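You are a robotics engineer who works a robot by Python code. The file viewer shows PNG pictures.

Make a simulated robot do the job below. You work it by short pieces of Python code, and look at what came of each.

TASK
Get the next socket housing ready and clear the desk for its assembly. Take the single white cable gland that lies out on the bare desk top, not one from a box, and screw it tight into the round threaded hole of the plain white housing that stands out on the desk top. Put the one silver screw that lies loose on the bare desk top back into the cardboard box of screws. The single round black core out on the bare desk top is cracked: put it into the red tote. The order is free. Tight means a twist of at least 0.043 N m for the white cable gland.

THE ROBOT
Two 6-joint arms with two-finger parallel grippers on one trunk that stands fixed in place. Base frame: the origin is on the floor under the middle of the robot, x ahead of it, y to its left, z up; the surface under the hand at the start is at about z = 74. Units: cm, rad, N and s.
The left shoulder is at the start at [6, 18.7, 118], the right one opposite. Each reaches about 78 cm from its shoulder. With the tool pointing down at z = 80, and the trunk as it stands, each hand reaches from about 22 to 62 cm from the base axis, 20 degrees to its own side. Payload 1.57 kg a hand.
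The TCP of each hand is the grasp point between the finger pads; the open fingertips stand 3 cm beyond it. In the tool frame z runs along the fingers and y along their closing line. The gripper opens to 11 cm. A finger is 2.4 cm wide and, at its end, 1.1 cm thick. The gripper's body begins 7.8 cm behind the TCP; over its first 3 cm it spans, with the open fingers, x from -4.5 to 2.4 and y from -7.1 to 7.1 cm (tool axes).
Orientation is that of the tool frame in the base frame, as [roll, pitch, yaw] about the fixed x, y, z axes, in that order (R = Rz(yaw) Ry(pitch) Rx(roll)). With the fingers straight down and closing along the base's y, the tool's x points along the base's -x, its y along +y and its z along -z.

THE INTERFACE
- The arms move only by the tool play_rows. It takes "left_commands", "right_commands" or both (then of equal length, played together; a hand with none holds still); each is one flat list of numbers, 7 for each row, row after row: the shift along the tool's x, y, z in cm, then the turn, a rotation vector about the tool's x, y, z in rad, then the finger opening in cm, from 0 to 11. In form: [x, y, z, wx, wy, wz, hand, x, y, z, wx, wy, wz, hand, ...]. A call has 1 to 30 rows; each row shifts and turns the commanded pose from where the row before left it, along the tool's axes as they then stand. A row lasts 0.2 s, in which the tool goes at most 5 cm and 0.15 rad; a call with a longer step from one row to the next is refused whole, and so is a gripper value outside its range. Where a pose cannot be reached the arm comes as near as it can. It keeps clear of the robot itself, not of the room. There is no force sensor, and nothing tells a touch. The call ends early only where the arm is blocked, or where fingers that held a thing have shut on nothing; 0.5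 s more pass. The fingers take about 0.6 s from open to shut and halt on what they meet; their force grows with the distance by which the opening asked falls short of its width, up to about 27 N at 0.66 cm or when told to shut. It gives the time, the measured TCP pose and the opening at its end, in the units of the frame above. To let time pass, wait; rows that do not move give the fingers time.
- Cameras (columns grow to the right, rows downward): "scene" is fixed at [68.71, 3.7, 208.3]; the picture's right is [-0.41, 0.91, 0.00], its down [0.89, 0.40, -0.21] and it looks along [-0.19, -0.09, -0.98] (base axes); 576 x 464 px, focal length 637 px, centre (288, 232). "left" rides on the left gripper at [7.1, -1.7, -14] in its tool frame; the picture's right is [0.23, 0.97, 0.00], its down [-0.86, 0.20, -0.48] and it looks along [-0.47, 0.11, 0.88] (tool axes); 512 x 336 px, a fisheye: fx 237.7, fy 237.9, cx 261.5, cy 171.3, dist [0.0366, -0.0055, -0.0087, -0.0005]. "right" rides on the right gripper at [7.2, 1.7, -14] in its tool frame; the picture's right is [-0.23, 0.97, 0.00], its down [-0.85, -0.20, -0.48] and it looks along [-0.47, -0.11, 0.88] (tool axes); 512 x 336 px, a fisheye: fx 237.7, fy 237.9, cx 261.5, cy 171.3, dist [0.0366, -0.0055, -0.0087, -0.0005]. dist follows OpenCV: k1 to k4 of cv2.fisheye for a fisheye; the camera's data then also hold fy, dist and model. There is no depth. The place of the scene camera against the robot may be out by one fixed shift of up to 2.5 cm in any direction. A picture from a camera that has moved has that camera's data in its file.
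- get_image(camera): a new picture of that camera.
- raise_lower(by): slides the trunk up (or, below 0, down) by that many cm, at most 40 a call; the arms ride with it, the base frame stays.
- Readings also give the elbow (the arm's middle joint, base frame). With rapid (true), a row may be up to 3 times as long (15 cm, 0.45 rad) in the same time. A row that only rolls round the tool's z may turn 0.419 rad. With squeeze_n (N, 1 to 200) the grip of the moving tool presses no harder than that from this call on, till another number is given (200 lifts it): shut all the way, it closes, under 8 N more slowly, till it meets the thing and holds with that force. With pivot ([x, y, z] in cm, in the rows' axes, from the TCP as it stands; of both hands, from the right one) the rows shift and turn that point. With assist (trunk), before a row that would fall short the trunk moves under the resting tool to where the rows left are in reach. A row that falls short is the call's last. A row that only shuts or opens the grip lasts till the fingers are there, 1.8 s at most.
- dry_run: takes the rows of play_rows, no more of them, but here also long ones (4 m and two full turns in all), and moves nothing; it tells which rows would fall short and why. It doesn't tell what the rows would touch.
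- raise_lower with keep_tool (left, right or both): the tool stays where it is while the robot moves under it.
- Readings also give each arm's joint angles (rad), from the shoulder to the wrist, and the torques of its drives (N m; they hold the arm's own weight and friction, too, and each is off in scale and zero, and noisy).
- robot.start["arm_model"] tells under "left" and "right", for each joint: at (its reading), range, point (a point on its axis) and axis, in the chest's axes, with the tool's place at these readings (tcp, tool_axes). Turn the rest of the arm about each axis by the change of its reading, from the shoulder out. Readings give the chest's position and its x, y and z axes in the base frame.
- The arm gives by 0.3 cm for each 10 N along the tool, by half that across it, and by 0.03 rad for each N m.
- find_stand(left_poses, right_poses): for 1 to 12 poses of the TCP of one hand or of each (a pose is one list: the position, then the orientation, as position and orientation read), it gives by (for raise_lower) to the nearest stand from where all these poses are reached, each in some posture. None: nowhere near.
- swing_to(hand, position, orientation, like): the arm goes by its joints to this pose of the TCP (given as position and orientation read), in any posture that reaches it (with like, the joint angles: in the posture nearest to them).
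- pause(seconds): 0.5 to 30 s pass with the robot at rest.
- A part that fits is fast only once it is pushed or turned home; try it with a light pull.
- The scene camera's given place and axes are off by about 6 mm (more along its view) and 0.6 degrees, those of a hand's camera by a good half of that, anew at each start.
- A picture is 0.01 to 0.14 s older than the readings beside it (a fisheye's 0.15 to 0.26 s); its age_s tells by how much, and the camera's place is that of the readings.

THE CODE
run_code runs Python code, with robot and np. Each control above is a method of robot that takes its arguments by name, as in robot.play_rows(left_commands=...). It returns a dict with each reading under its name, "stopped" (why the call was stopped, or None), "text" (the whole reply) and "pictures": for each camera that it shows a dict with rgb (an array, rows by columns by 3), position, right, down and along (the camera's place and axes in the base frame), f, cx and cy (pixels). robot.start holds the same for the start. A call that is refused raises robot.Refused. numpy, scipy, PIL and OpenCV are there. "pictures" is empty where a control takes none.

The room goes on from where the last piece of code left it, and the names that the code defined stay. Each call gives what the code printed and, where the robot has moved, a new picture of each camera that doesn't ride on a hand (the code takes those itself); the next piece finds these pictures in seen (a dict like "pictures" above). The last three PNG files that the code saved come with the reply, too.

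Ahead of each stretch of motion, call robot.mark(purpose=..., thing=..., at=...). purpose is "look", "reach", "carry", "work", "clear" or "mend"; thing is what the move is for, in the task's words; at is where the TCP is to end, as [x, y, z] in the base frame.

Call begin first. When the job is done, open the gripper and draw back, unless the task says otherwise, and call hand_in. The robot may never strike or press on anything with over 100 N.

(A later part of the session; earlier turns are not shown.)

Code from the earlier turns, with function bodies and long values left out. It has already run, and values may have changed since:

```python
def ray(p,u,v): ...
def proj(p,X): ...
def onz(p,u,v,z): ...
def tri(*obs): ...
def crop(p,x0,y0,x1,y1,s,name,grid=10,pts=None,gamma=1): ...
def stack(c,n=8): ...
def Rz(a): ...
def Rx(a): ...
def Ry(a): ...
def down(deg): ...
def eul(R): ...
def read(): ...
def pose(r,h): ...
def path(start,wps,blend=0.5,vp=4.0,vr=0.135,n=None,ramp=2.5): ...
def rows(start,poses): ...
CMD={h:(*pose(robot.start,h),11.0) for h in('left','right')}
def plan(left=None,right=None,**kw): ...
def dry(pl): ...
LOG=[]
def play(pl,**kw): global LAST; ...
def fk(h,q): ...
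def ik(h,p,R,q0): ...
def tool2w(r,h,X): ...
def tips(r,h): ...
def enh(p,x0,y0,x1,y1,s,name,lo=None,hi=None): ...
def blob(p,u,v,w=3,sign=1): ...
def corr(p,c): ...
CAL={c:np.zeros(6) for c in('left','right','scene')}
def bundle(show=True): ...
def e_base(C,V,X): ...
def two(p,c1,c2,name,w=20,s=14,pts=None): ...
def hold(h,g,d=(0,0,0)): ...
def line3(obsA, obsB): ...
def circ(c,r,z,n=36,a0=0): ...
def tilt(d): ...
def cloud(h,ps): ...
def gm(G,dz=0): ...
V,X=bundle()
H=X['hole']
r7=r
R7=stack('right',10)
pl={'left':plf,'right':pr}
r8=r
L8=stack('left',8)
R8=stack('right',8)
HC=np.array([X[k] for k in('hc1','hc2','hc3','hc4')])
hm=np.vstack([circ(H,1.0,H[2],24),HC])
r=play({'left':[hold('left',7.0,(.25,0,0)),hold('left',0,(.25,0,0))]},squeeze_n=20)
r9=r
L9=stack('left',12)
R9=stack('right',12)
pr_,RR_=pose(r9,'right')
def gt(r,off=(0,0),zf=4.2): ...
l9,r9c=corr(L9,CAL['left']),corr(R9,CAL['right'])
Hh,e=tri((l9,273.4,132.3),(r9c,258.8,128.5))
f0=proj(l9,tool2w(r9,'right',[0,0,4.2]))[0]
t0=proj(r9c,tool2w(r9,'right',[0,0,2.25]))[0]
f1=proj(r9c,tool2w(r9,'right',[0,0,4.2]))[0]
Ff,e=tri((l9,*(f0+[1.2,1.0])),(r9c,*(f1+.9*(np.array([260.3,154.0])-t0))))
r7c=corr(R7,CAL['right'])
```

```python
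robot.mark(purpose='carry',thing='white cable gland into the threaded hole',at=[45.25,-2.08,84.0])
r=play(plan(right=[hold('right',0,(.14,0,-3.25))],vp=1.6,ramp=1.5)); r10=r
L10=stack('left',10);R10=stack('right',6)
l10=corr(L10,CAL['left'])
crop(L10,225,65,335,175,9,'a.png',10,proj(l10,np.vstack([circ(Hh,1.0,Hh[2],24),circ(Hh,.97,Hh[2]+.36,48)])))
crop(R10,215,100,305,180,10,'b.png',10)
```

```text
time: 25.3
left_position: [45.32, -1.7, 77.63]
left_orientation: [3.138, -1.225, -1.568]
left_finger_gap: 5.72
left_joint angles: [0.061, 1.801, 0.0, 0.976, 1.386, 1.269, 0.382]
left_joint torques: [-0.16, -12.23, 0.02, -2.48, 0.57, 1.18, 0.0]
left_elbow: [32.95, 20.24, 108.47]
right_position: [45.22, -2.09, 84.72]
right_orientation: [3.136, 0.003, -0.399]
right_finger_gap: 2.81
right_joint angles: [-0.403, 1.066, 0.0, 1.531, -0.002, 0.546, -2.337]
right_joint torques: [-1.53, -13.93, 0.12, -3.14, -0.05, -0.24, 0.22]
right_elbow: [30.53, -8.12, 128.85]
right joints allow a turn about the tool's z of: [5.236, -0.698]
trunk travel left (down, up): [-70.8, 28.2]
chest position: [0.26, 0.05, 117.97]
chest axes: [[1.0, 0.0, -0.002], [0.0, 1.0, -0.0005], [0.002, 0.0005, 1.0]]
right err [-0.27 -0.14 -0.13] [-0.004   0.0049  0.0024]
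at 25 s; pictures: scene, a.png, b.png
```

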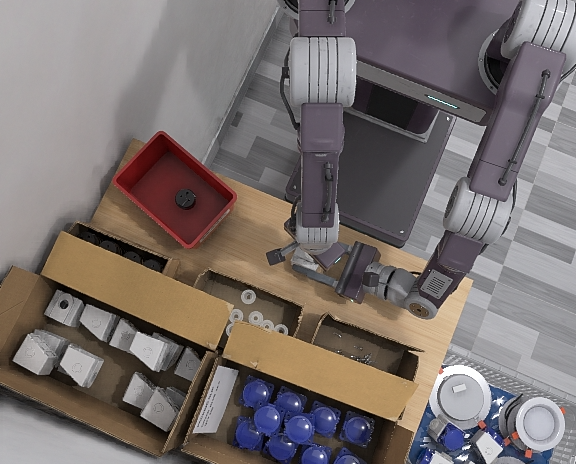

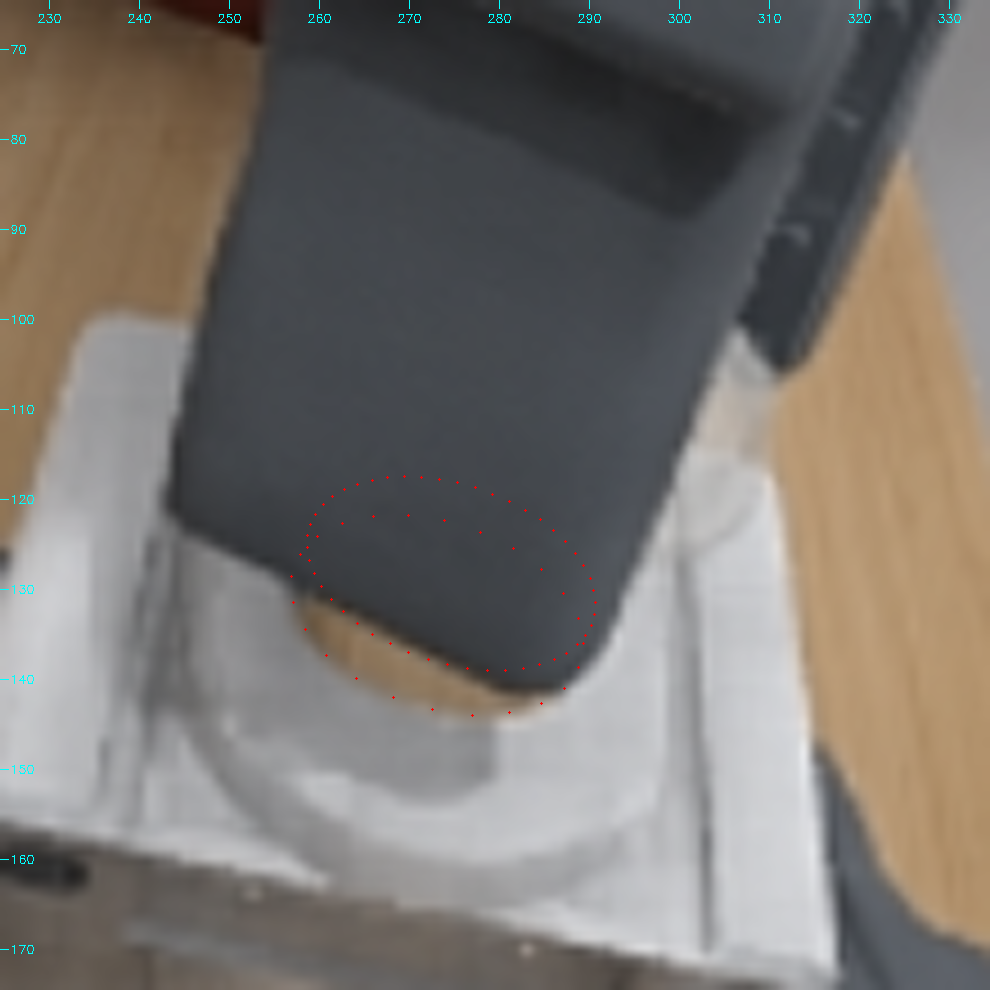

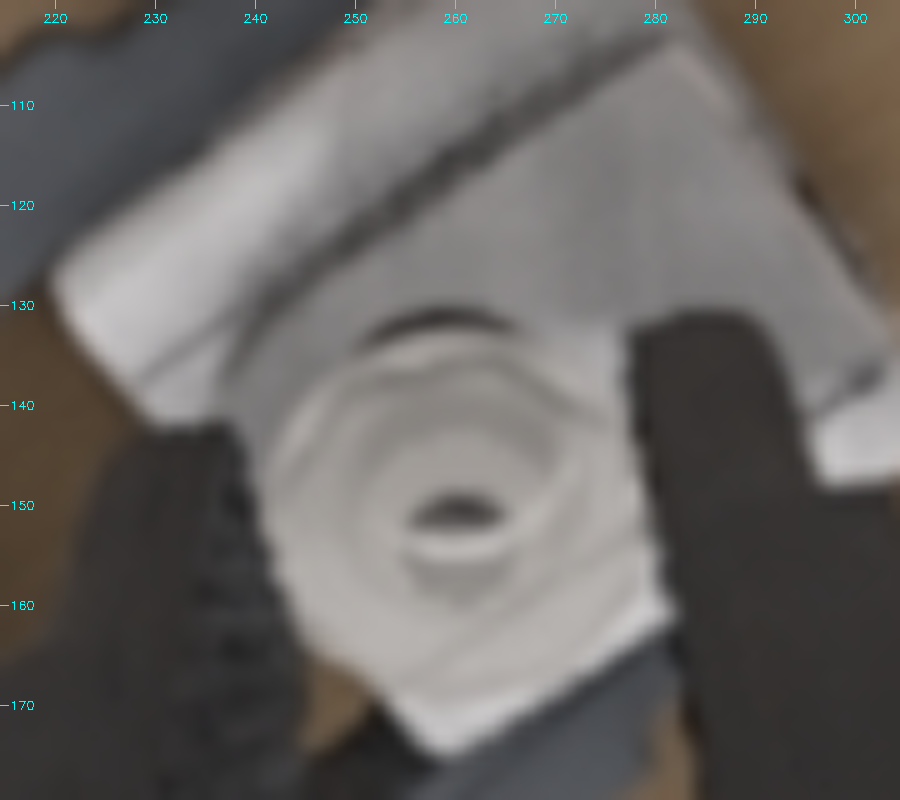

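```python
r10c=corr(R10,CAL['right']); p10,RR10=pose(r10,'right')
print('hc3',onz(r9c,224.5,117,79.85),onz(r10c,219.4,127.2,79.85))
print('hole edge',onz(r9c,258.6,119,80.31),onz(r10c,259.2,130.2,80.31))
print('gland top',onz(r9c,260.3,154,88.06-2.25),onz(r10c,260.3,154,84.72-2.25))
crop(L10,225,65,335,175,9,'a.png',10,proj(l10,np.vstack([circ(Hh,1.0,Hh[2],24),gt(r10,(-.13,-.15),4.14),tips(r10,'right')])))
crop(L9,240,25,350,150,9,'b.png',10,proj(l9,np.vstack([circ(Hh,1.0,Hh[2],24),gt(r9,(-.13,-.15),4.14),tips(r9,'right')])))
print(l9['position'],l10['position'],l9['along'],l10['along'])
```

```text
hc3 [47.9916456   0.15287165 79.85      ] [48.04869253 -0.07739643 79.85      ]
hole edge [45.9696827  -2.44380747 80.31      ] [45.97451034 -2.67068526 80.31      ]
gland top [44.95622432 -1.87291478 85.81      ] [45.00001539 -2.05333291 82.47      ]
[47.01953508  9.19865309 89.01969783] [47.02937356  9.20857233 89.01951408] [-0.11585829 -0.66500166 -0.73779591] [-0.11645941 -0.66530222 -0.73739112]
at 25 s; pictures: a.png, b.png
```

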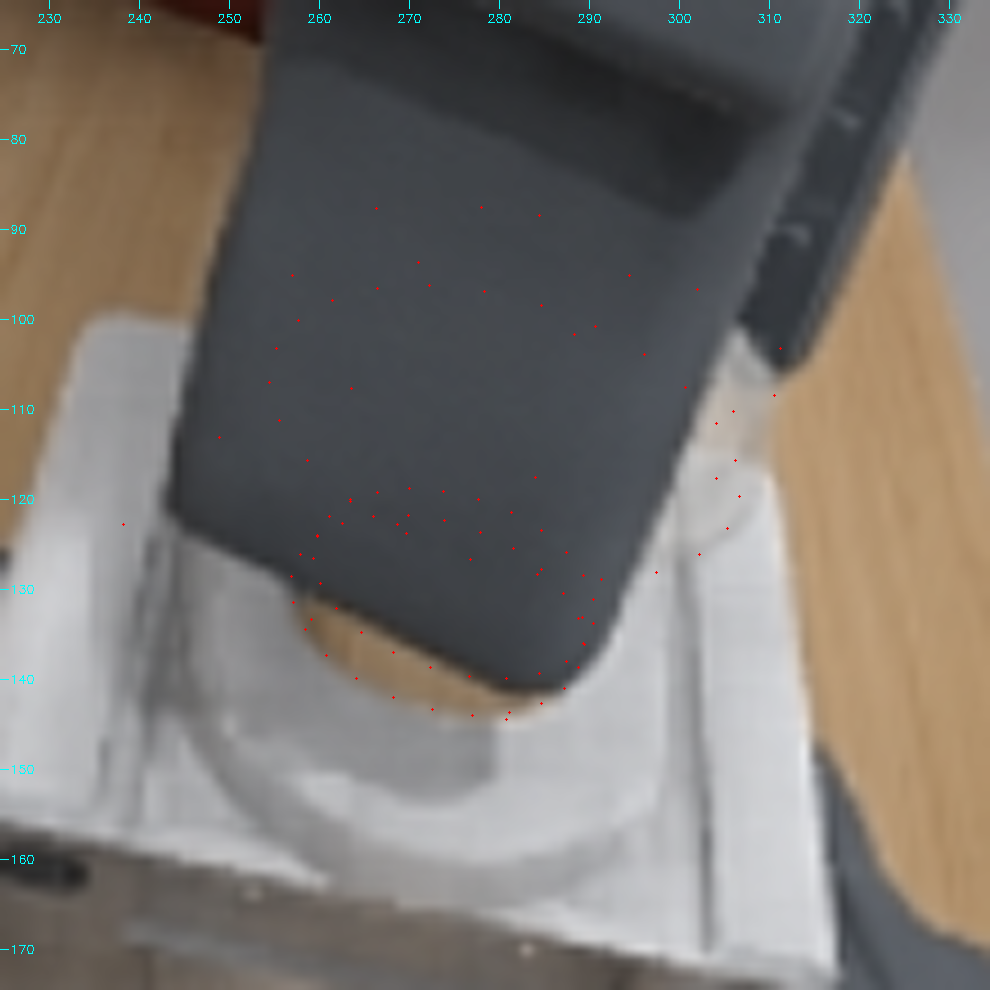

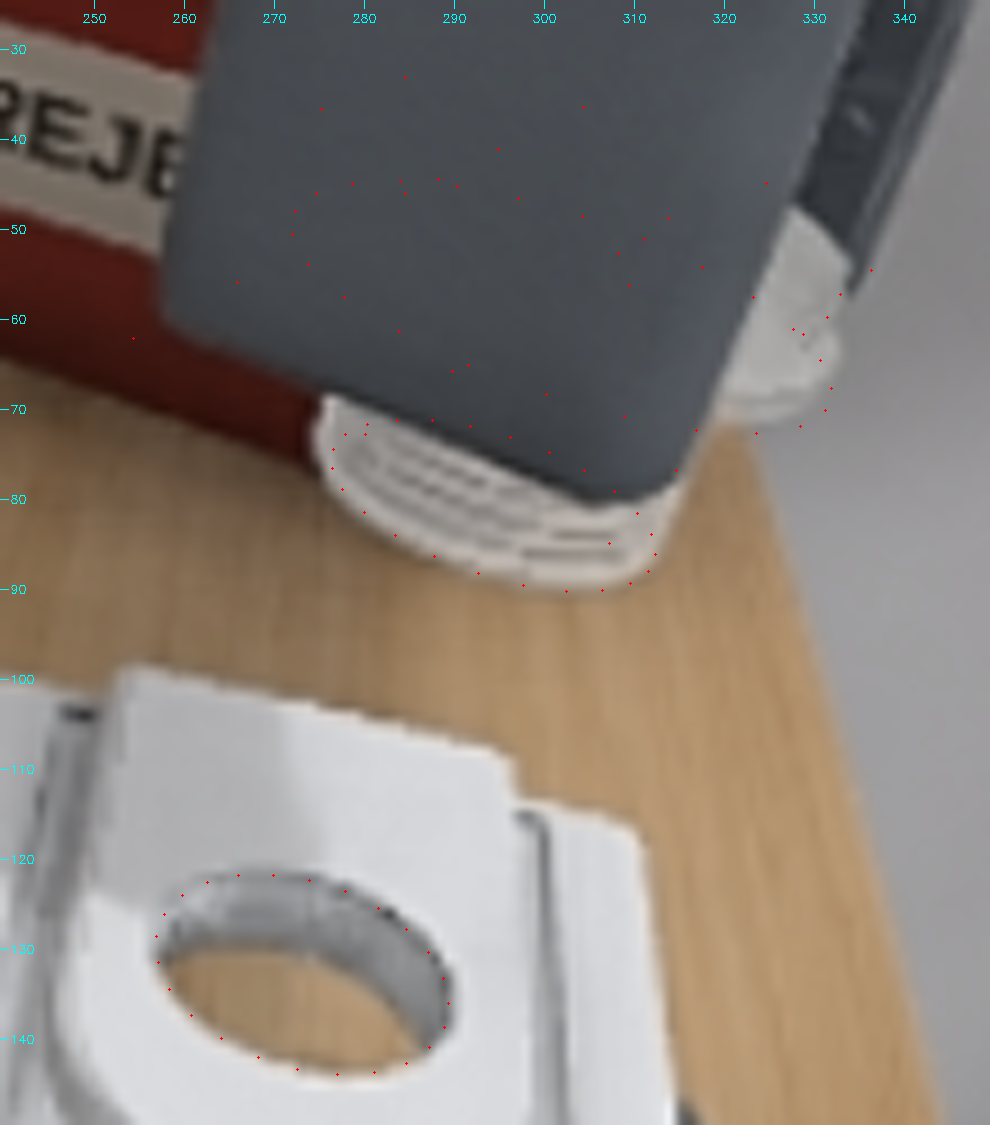

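```python
def look(n=8,tag=None):
    global Ln,Rn
    Ln=stack('left',n);Rn=stack('right',n); SNAP.append((LAST,Ln,Rn))
    crop(Ln,215,65,335,180,8,'a.png',10); crop(Rn,205,95,315,195,9,'b.png',10)
SNAP=[]
r=play({'right':[hold('right',0,(.08,-.02,-.25)),hold('right',0,(.08,-.02,-.5)),hold('right',0,(.08,-.02,-.7))]}); look()
```

```text
time: 26.2
left_position: [45.31, -1.7, 77.63]
left_orientation: [3.138, -1.225, -1.568]
left_finger_gap: 5.72
left_joint angles: [0.061, 1.801, 0.0, 0.976, 1.386, 1.269, 0.382]
left_joint torques: [-0.12, -12.86, -0.01, -2.29, 0.54, 1.14, -0.04]
left_elbow: [32.95, 20.24, 108.47]
right_position: [45.29, -2.1, 84.28]
right_orientation: [3.138, 0.003, -0.399]
right_finger_gap: 2.81
right_joint angles: [-0.401, 1.086, 0.0, 1.513, -0.002, 0.545, -2.339]
right_joint torques: [-1.25, -13.45, 0.07, -3.43, -0.03, -0.14, 0.17]
right_elbow: [30.63, -8.33, 128.63]
right joints allow a turn about the tool's z of: [5.236, -0.698]
trunk travel left (down, up): [-70.8, 28.2]
chest position: [0.25, 0.05, 117.97]
chest axes: [[1.0, 0.0, -0.002], [0.0, 1.0, -0.0005], [0.002, 0.0005, 1.0]]
right err [-0.28 -0.13  0.13] [-0.0021  0.0042  0.0024]
at 26 s; pictures: scene, a.png, b.png
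```

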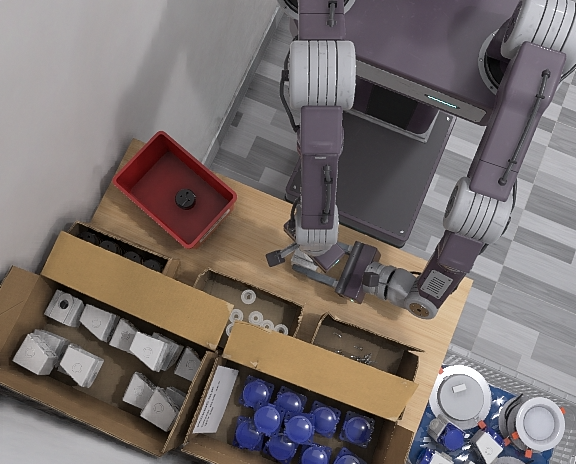

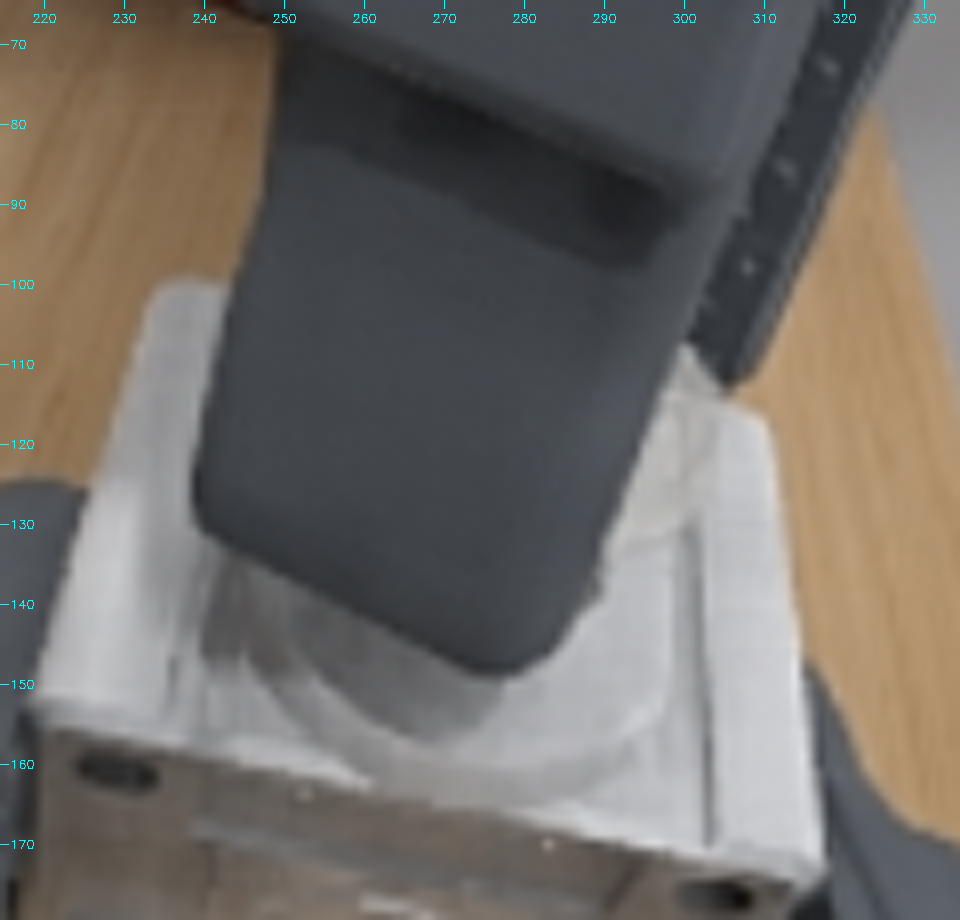

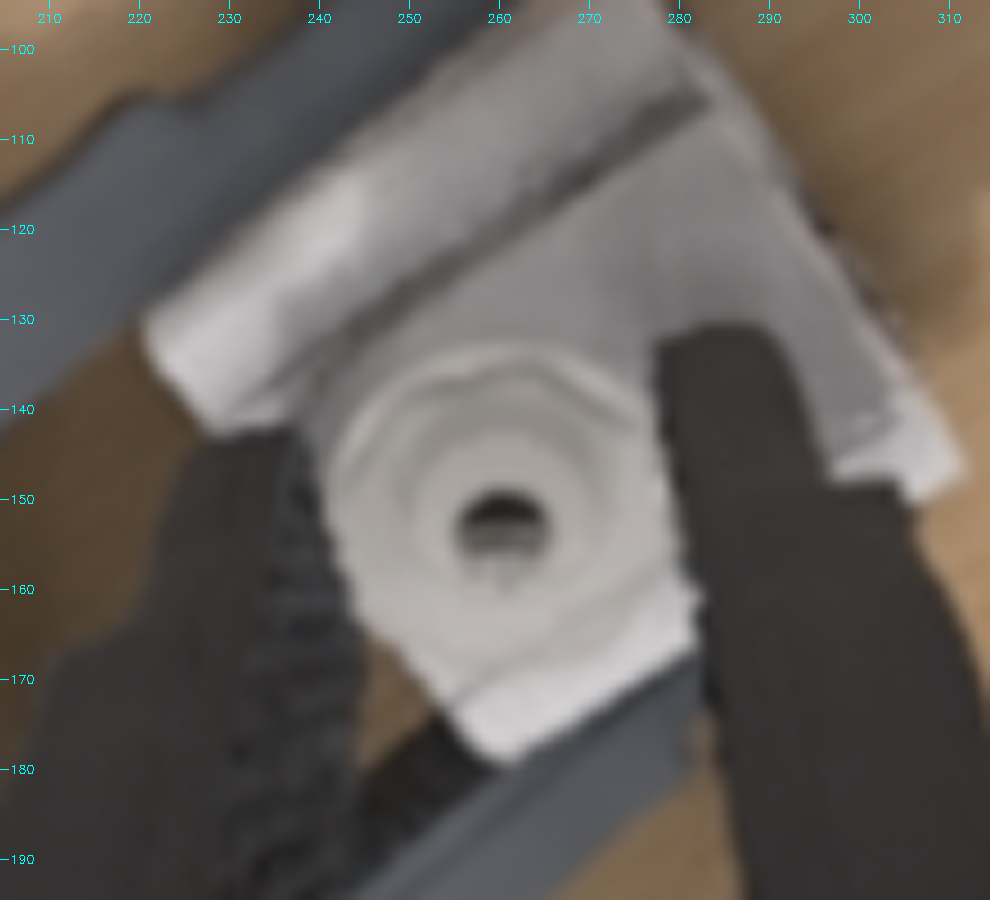

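```python
r=play({'right':[hold('right',0,(-.02,0,-.2)),hold('right',0,(-.03,0,-.4))]}); look()
for q in LOG[-4:]: print(fk('right',q['right_joint angles'])[0].round(2),q['right_position'])
```

```text
time: 26.9
left_position: [45.35, -1.69, 77.63]
left_orientation: [3.136, -1.225, -1.567]
left_finger_gap: 5.72
left_joint angles: [0.061, 1.803, 0.0, 0.97, 1.386, 1.269, 0.386]
left_joint torques: [-0.54, -11.87, -0.02, -2.02, 0.12, 1.74, -0.03]
left_elbow: [33.22, 20.42, 108.25]
right_position: [45.34, -2.16, 83.78]
right_orientation: [3.137, 0.006, -0.401]
right_finger_gap: 2.86
right_joint angles: [-0.401, 1.098, 0.0, 1.504, -0.002, 0.545, -2.339]
right_joint torques: [-1.3, -13.03, 0.08, -3.94, -0.05, -0.66, 0.18]
right_elbow: [30.62, -8.2, 128.1]
right joints allow a turn about the tool's z of: [5.236, -0.698]
trunk travel left (down, up): [-70.8, 28.2]
chest position: [0.24, 0.05, 117.98]
chest axes: [[1.0, 0.0, -0.0018], [0.0, 1.0, -0.0005], [0.0018, 0.0005, 1.0]]
right err [-0.2  -0.19  0.03] [-0.0019  0.0073  0.0004]
[45.08 -2.08 88.19] [45.08, -2.08, 88.06]
[45.17 -2.04 84.86] [45.22, -2.09, 84.72]
[45.34 -2.06 84.29] [45.29, -2.1, 84.28]
[45.33 -2.06 83.92] [45.34, -2.16, 83.78]
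at 27 s; pictures: scene, a.png, b.png
```

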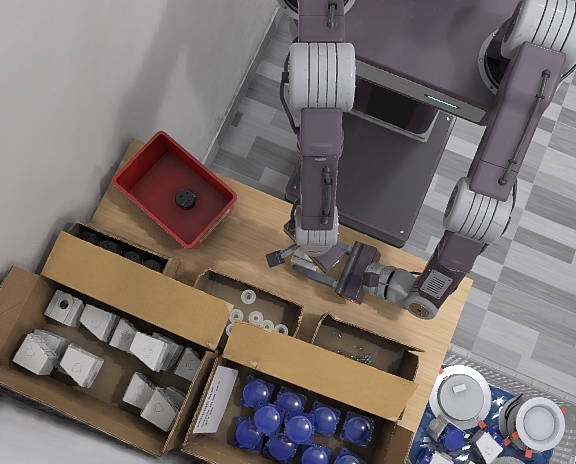

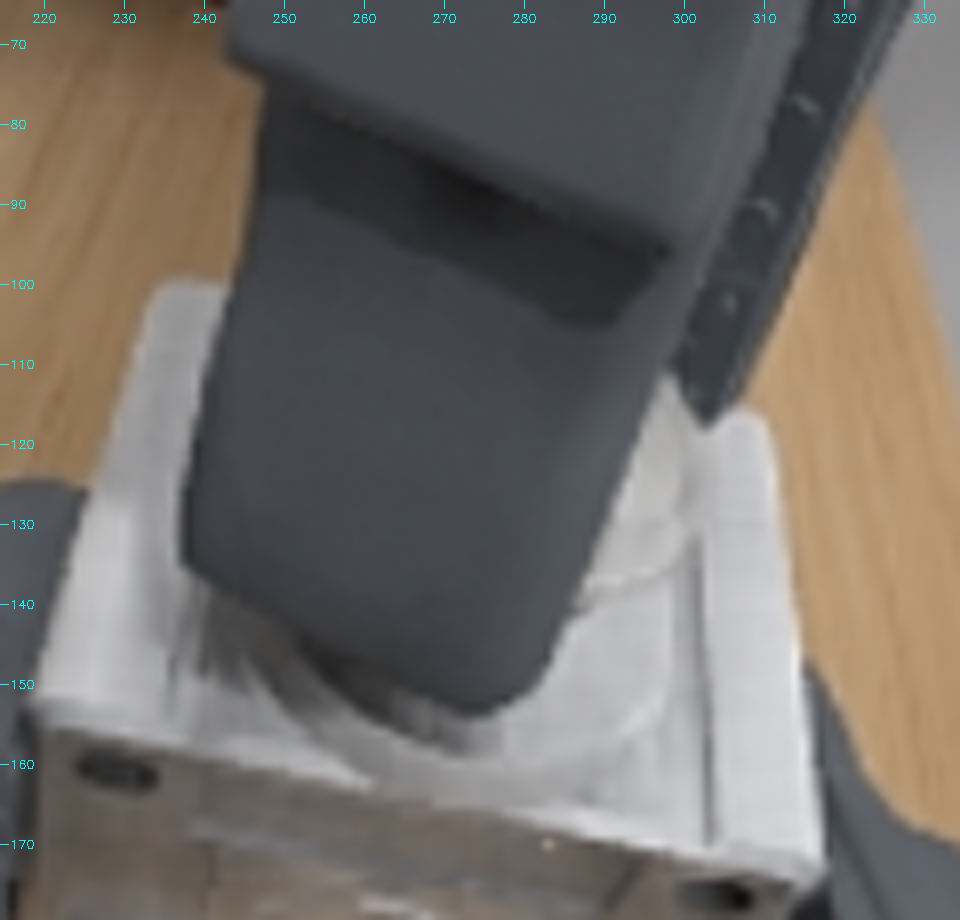

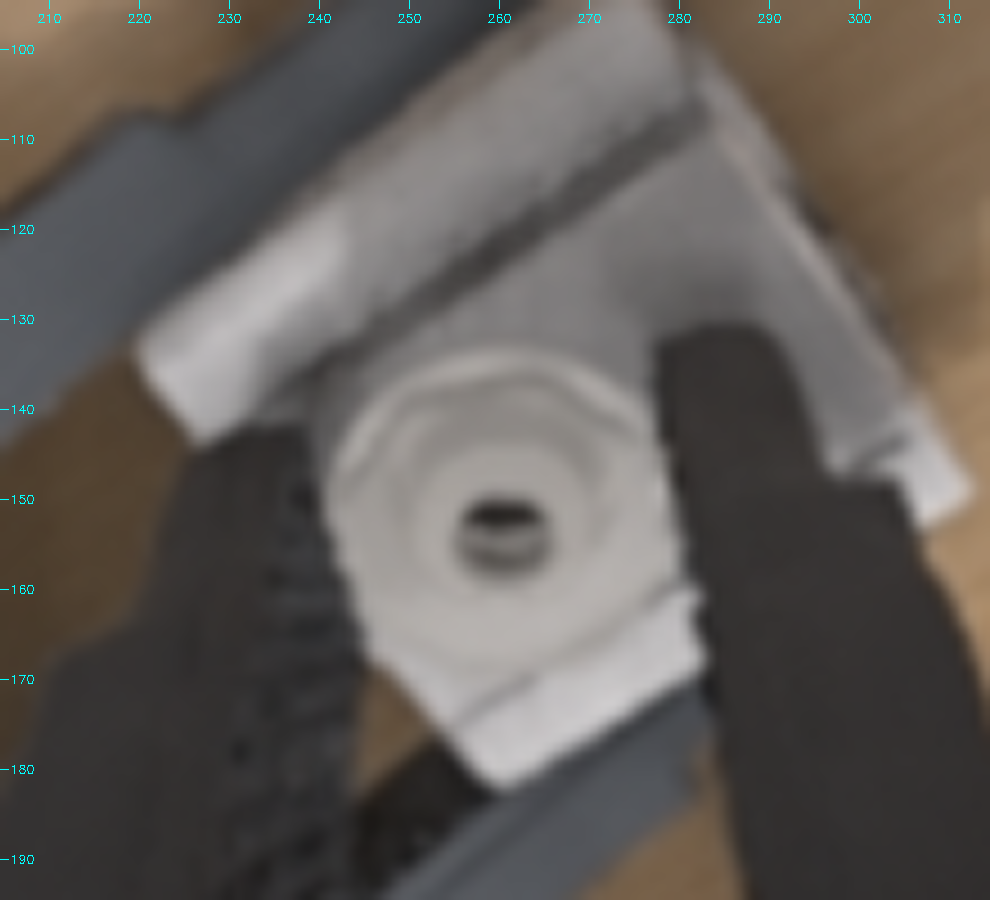

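```python
robot.mark(purpose='work',thing='white cable gland: screw it into the housing',at=[45.2,-2.05,83.5])
OFF=np.array([-.1,0,0]); AX=CMD['right'][0]+CMD['right'][1]@OFF+[-.08,0,0]; print(AX)
YAW=157
def turn(to,dz,step=0.147,g=0,off=None):
    off=OFF if off is None else off
    n=int(np.ceil(abs(np.radians(to-YAW))/step)); z0=CMD['right'][0][2]; ps=[]
    for i in range(1,n+1):
        R=down(YAW+(to-YAW)*i/n); p=AX-R@off; p[2]=z0+dz*i/n; ps.append((p,R,g))
    return ps
r=play({'right':turn(90,-.05)},squeeze_n=8); YAW=90; look(); print(fk('right',r['right_joint angles'])[0].round(2))
```

```text
[45.36794951 -1.93092689 83.75      ]
time: 28.8
left_position: [45.33, -1.69, 77.63]
left_orientation: [3.139, -1.225, -1.568]
left_finger_gap: 5.72
left_joint angles: [0.063, 1.803, 0.0, 0.97, 1.386, 1.271, 0.384]
left_joint torques: [-0.37, -11.96, 0.15, -2.04, 0.31, 1.61, 0.01]
left_elbow: [33.22, 20.42, 108.25]
right_position: [45.25, -2.11, 83.77]
right_orientation: [3.139, -0.005, -1.571]
right_finger_gap: 2.86
right_joint angles: [-0.403, 1.096, 0.0, 1.515, -0.009, 0.532, -1.159]
right_joint torques: [-1.64, -13.02, 0.07, -3.62, 0.0, -0.89, 0.24]
right_elbow: [30.82, -8.34, 128.34]
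right joints allow a turn about the tool's z of: [4.189, -1.745]
trunk travel left (down, up): [-70.8, 28.2]
chest position: [0.24, 0.05, 117.98]
chest axes: [[1.0, 0.0, -0.0018], [0.0, 1.0, -0.0005], [0.0018, 0.0005, 1.0]]
right err [-0.12 -0.08  0.07] [-0.005   0.0026 -0.0002]
[45.24 -2.1  83.83]
at 29 s; pictures: scene, a.png, b.png
```

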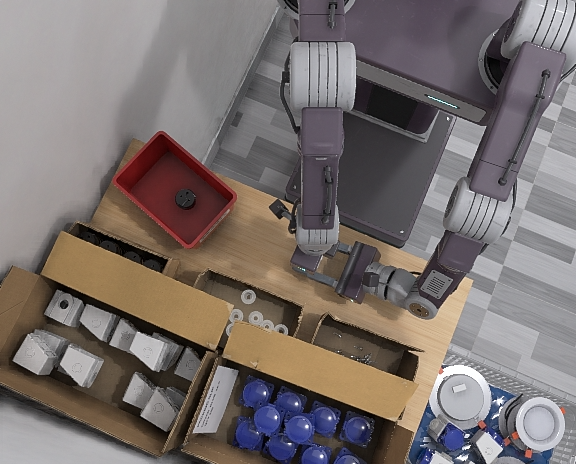

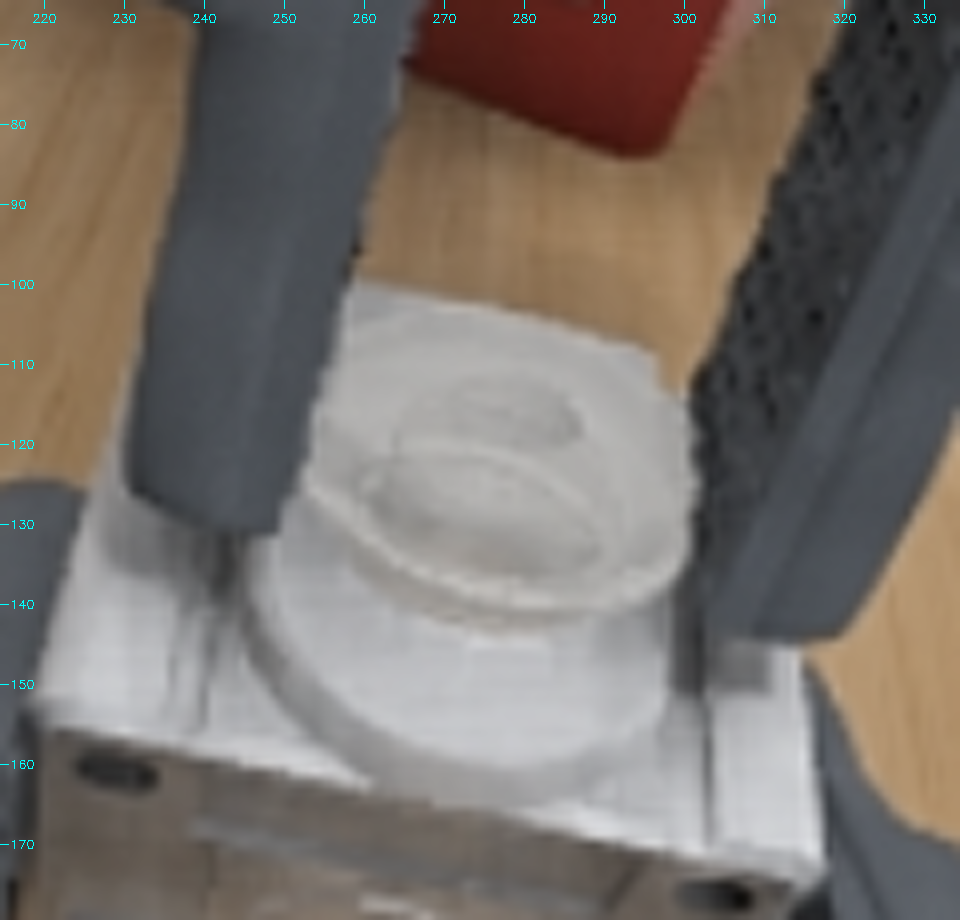

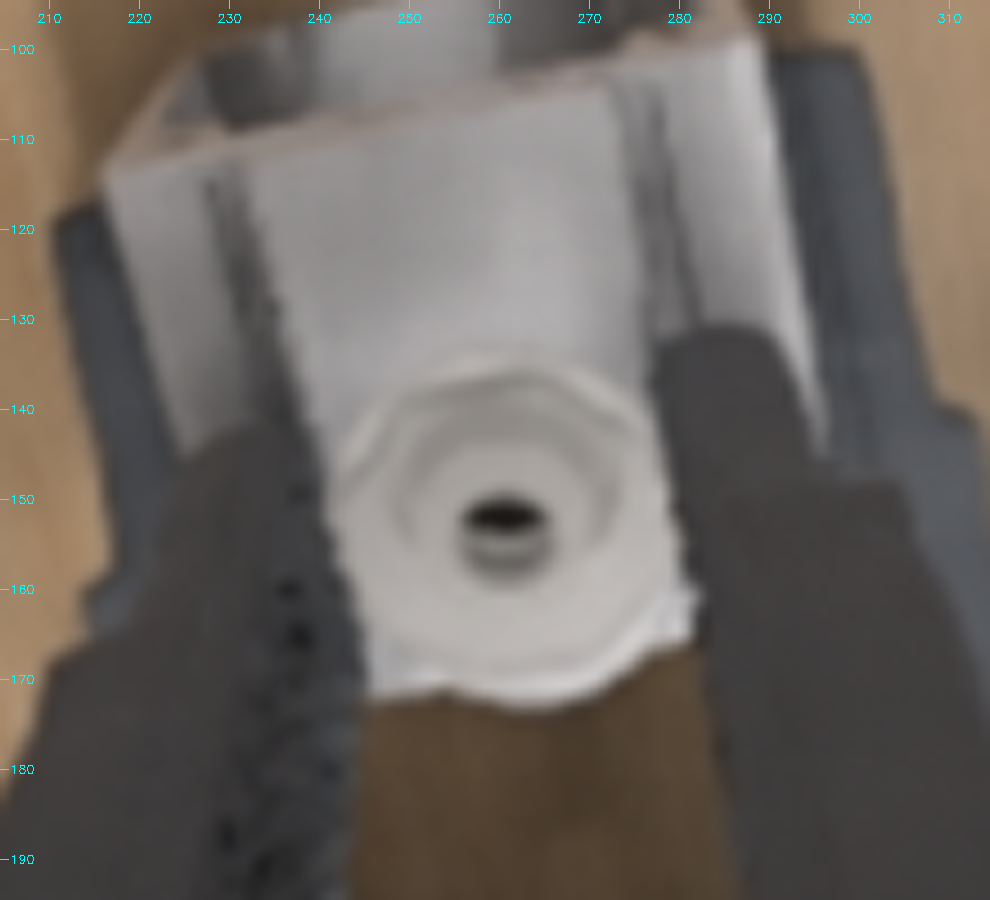

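```python
for h in np.arange(0,1.01,.1):
    q=proj(l9,circ(Hh,1.52,Hh[2]+h,720)); i=q[:,1].argmax(); print(round(h,1),q[i].round(1),proj(l9,Hh+[0,0,h+.65]).round(1))
def prof(p,u0=277,u1=283): 
    return p['rgb'][132:156,u0:u1].astype(float).mean(1)
a=prof(Ln)
print([(132+i,int(x.mean()),int(x[0]-x[2])) for i,x in enumerate(a)])
enh(Ln,235,95,315,170,12,'a.png',140,215)
```

```text
0.0 [280.2 150.5] [[276.1 123.9]]
0.1 [280.7 149.2] [[276.6 122.5]]
0.2 [281.2 148. ] [[277.  121.2]]
0.3 [282.  146.7] [[277.5 119.8]]
0.4 [282.5 145.4] [[277.9 118.5]]
0.5 [283.2 144. ] [[278.4 117.1]]
0.6 [283.7 142.7] [[278.9 115.7]]
0.7 [284.3 141.3] [[279.3 114.3]]
0.8 [285. 140.] [[279.8 112.9]]
0.9 [285.6 138.6] [[280.3 111.4]]
1.0 [286.1 137.2] [[280.8 110. ]]
[(132, 154, 4), (133, 151, 4), (134, 148, 5), (135, 147, 6), (136, 147, 6), (137, 164, 6), (138, 173, 5), (139, 183, 5), (140, 180, 5), (141, 155, 6), (142, 155, 7), (143, 165, 7), (144, 184, 3), (145, 198, -1), (146, 192, -3), (147, 190, -4), (148, 193, -4), (149, 193, -4), (150, 191, -4), (151, 194, -4), (152, 195, -4), (153, 198, -5), (154, 199, -4), (155, 199, -4)]
at 29 s; pictures: a.png
```

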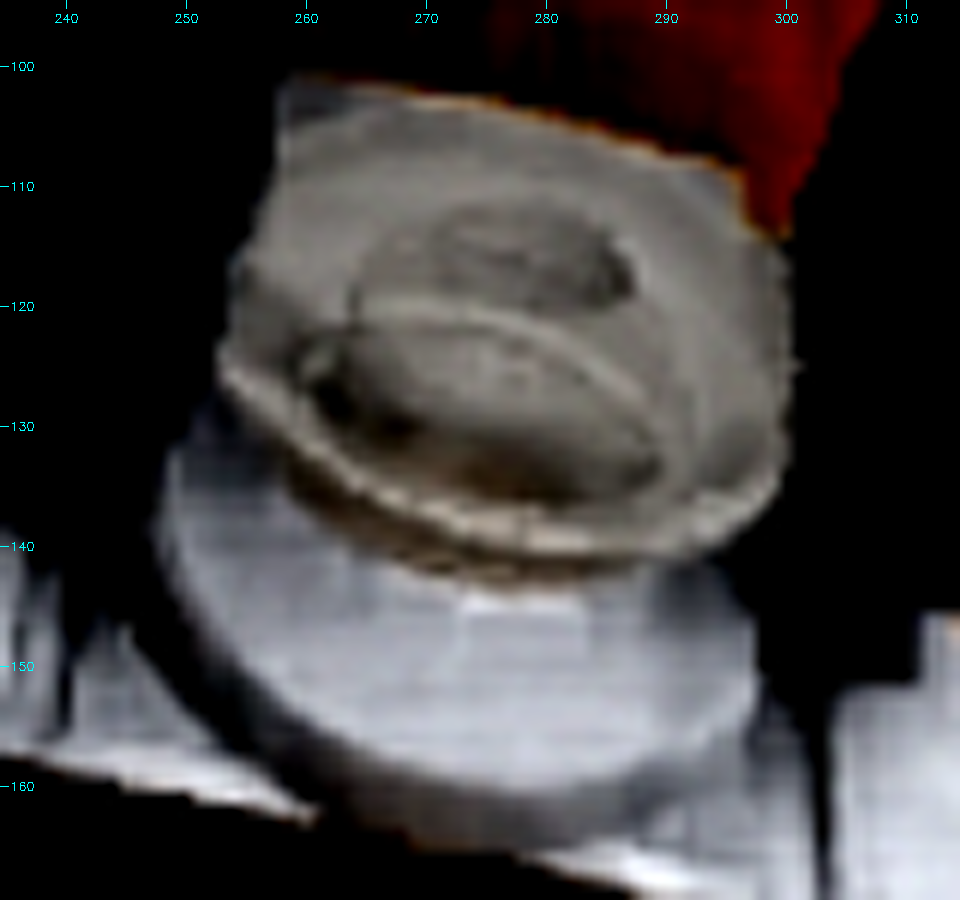

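```python
AX[0]-=.07
r=play({'right':turn(-90,-.15)}); YAW=-90; look(); print(fk('right',r['right_joint angles'])[0].round(2))
print([(132+i,int(x.mean())) for i,x in enumerate(prof(Ln))]); enh(Ln,235,95,315,170,12,'c.png',140,215)
```

```text
time: 33.7
left_position: [45.27, -1.68, 77.62]
left_orientation: [-3.133, -1.227, -1.58]
left_finger_gap: 5.72
left_joint angles: [0.063, 1.801, 0.0, 0.977, 1.388, 1.269, 0.375]
left_joint torques: [-0.09, -13.68, 0.01, -3.03, 1.12, 1.18, 0.06]
left_elbow: [32.85, 20.37, 108.5]
right_position: [45.1, -2.02, 83.57]
right_orientation: [3.139, 0.006, 1.57]
right_finger_gap: 2.85
right_joint angles: [-0.408, 1.098, 0.0, 1.517, -0.014, 0.527, 1.991]
right_joint torques: [-2.34, -12.45, 0.08, -1.5, 0.1, 0.31, 0.25]
right_elbow: [30.53, -8.23, 127.9]
right joints allow a turn about the tool's z of: [1.047, -4.887]
trunk travel left (down, up): [-70.8, 28.2]
chest position: [0.24, 0.06, 117.97]
chest axes: [[1.0, 0.0, -0.0019], [0.0, 1.0, -0.0006], [0.0019, 0.0006, 1.0]]
right err [-0.2  -0.19  0.02] [-0.006  -0.0026 -0.0008]
[45.14 -1.97 83.72]
[(132, 160), (133, 154), (134, 151), (135, 150), (136, 147), (137, 147), (138, 163), (139, 174), (140, 182), (141, 188), (142, 158), (143, 155), (144, 177), (145, 197), (146, 191), (147, 190), (148, 193), (149, 193), (150, 191), (151, 195), (152, 195), (153, 198), (154, 200), (155, 200)]
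at 34 s; pictures: scene, a.png, b.png, c.png
```

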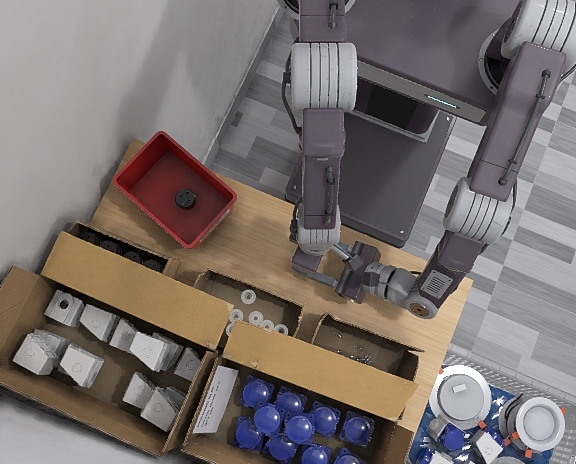

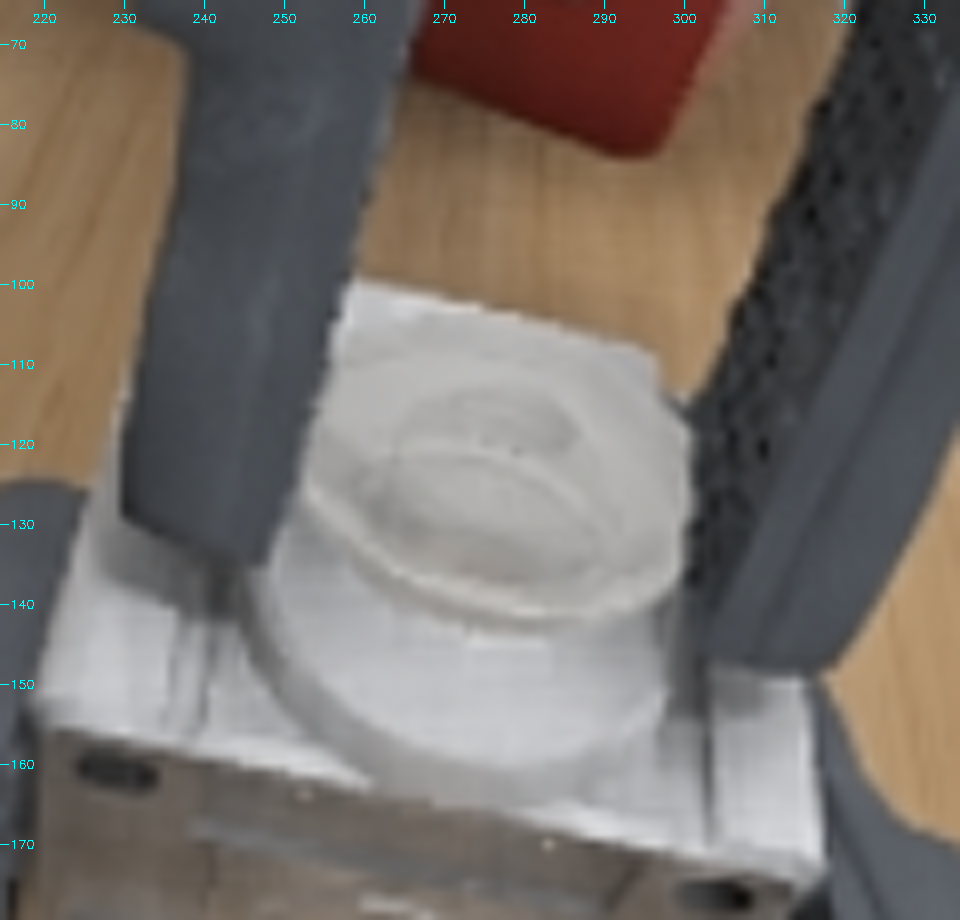

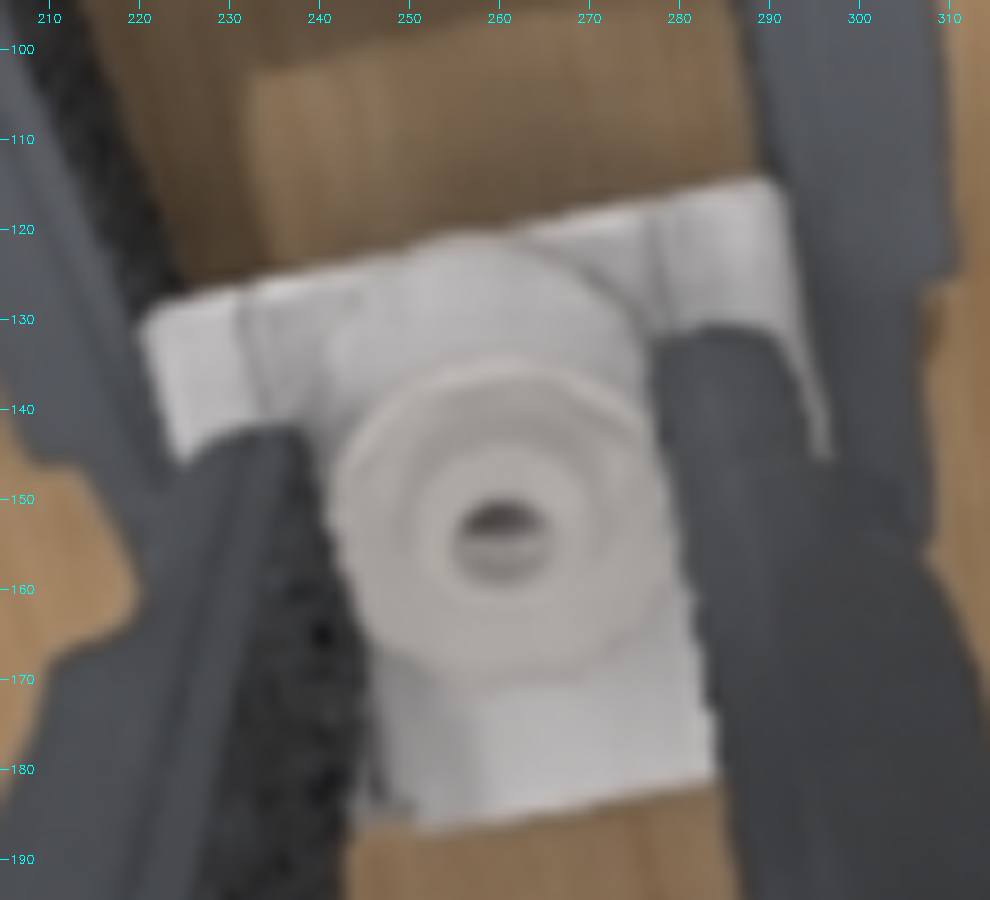

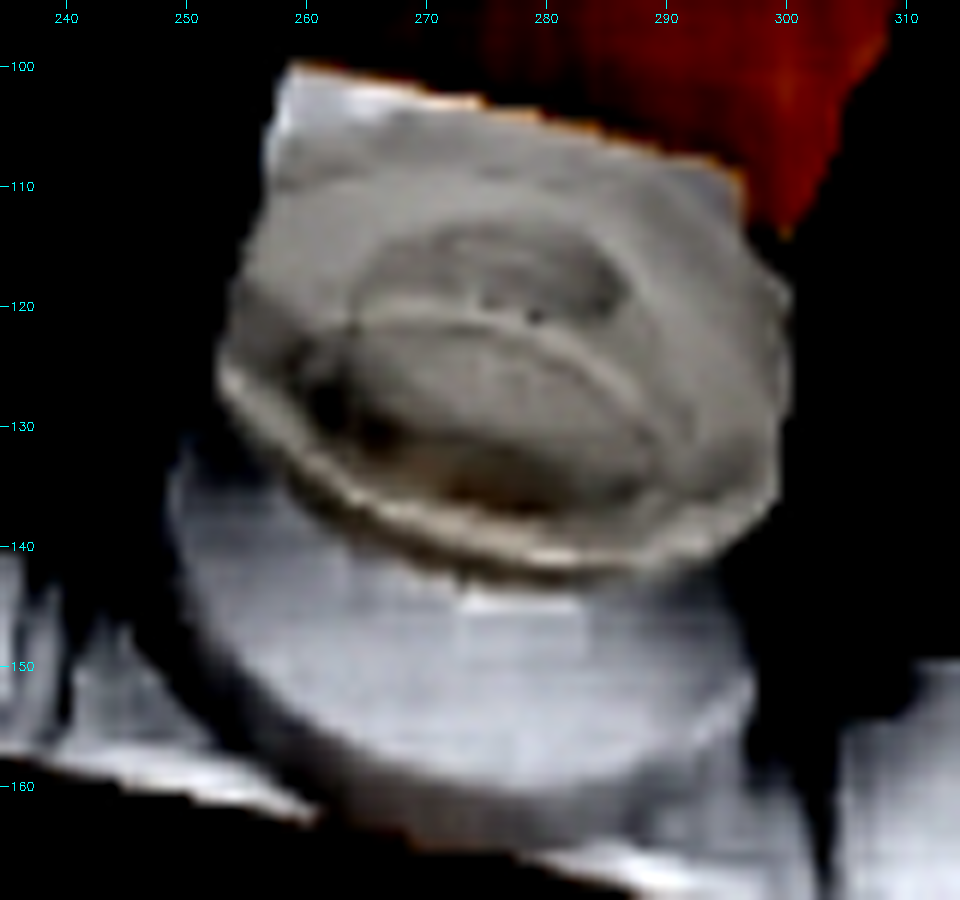

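```python
AX[:2]=[45.335,-1.97]
ps=turn(-135,-.02); p,R,_=ps[-1]; z=p[2]
ps.append((p,R,4.2))
pc=np.array([AX[0],AX[1],z+.32]); ps.append((pc,down(-128),4.2))
for a in np.linspace(-128,180,14)[1:]: ps.append((pc,down(a),4.2))
ps.append((pc,down(180),0))
r=play({'right':ps},squeeze_n=8); YAW=180; OFF=np.zeros(3); look(); print(fk('right',r['right_joint angles'])[0].round(2))
```

```text
time: 39.9
left_position: [45.32, -1.69, 77.64]
left_orientation: [3.139, -1.226, -1.568]
left_finger_gap: 5.72
left_joint angles: [0.063, 1.801, 0.0, 0.976, 1.386, 1.271, 0.382]
left_joint torques: [-0.24, -12.0, 0.05, -2.51, 0.5, 1.09, -0.04]
left_elbow: [32.85, 20.37, 108.5]
right_position: [45.3, -2.06, 83.81]
right_orientation: [3.14, 0.001, -0.002]
right_finger_gap: 2.86
right_joint angles: [-0.401, 1.093, 0.0, 1.518, 0.0, 0.531, -2.738]
right_joint torques: [-1.42, -13.88, 0.1, -3.21, -0.03, -0.17, 0.19]
right_elbow: [30.88, -8.07, 128.04]
right joints allow a turn about the tool's z of: [5.76, -0.175]
trunk travel left (down, up): [-70.8, 28.2]
chest position: [0.26, 0.05, 117.97]
chest axes: [[1.0, 0.0, -0.002], [0.0, 1.0, -0.0005], [0.002, 0.0005, 1.0]]
right err [-0.04 -0.09 -0.04] [-0.0016  0.001  -0.002 ]
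[45.22 -2.08 83.91]
at 40 s; pictures: scene, a.png, b.png
```

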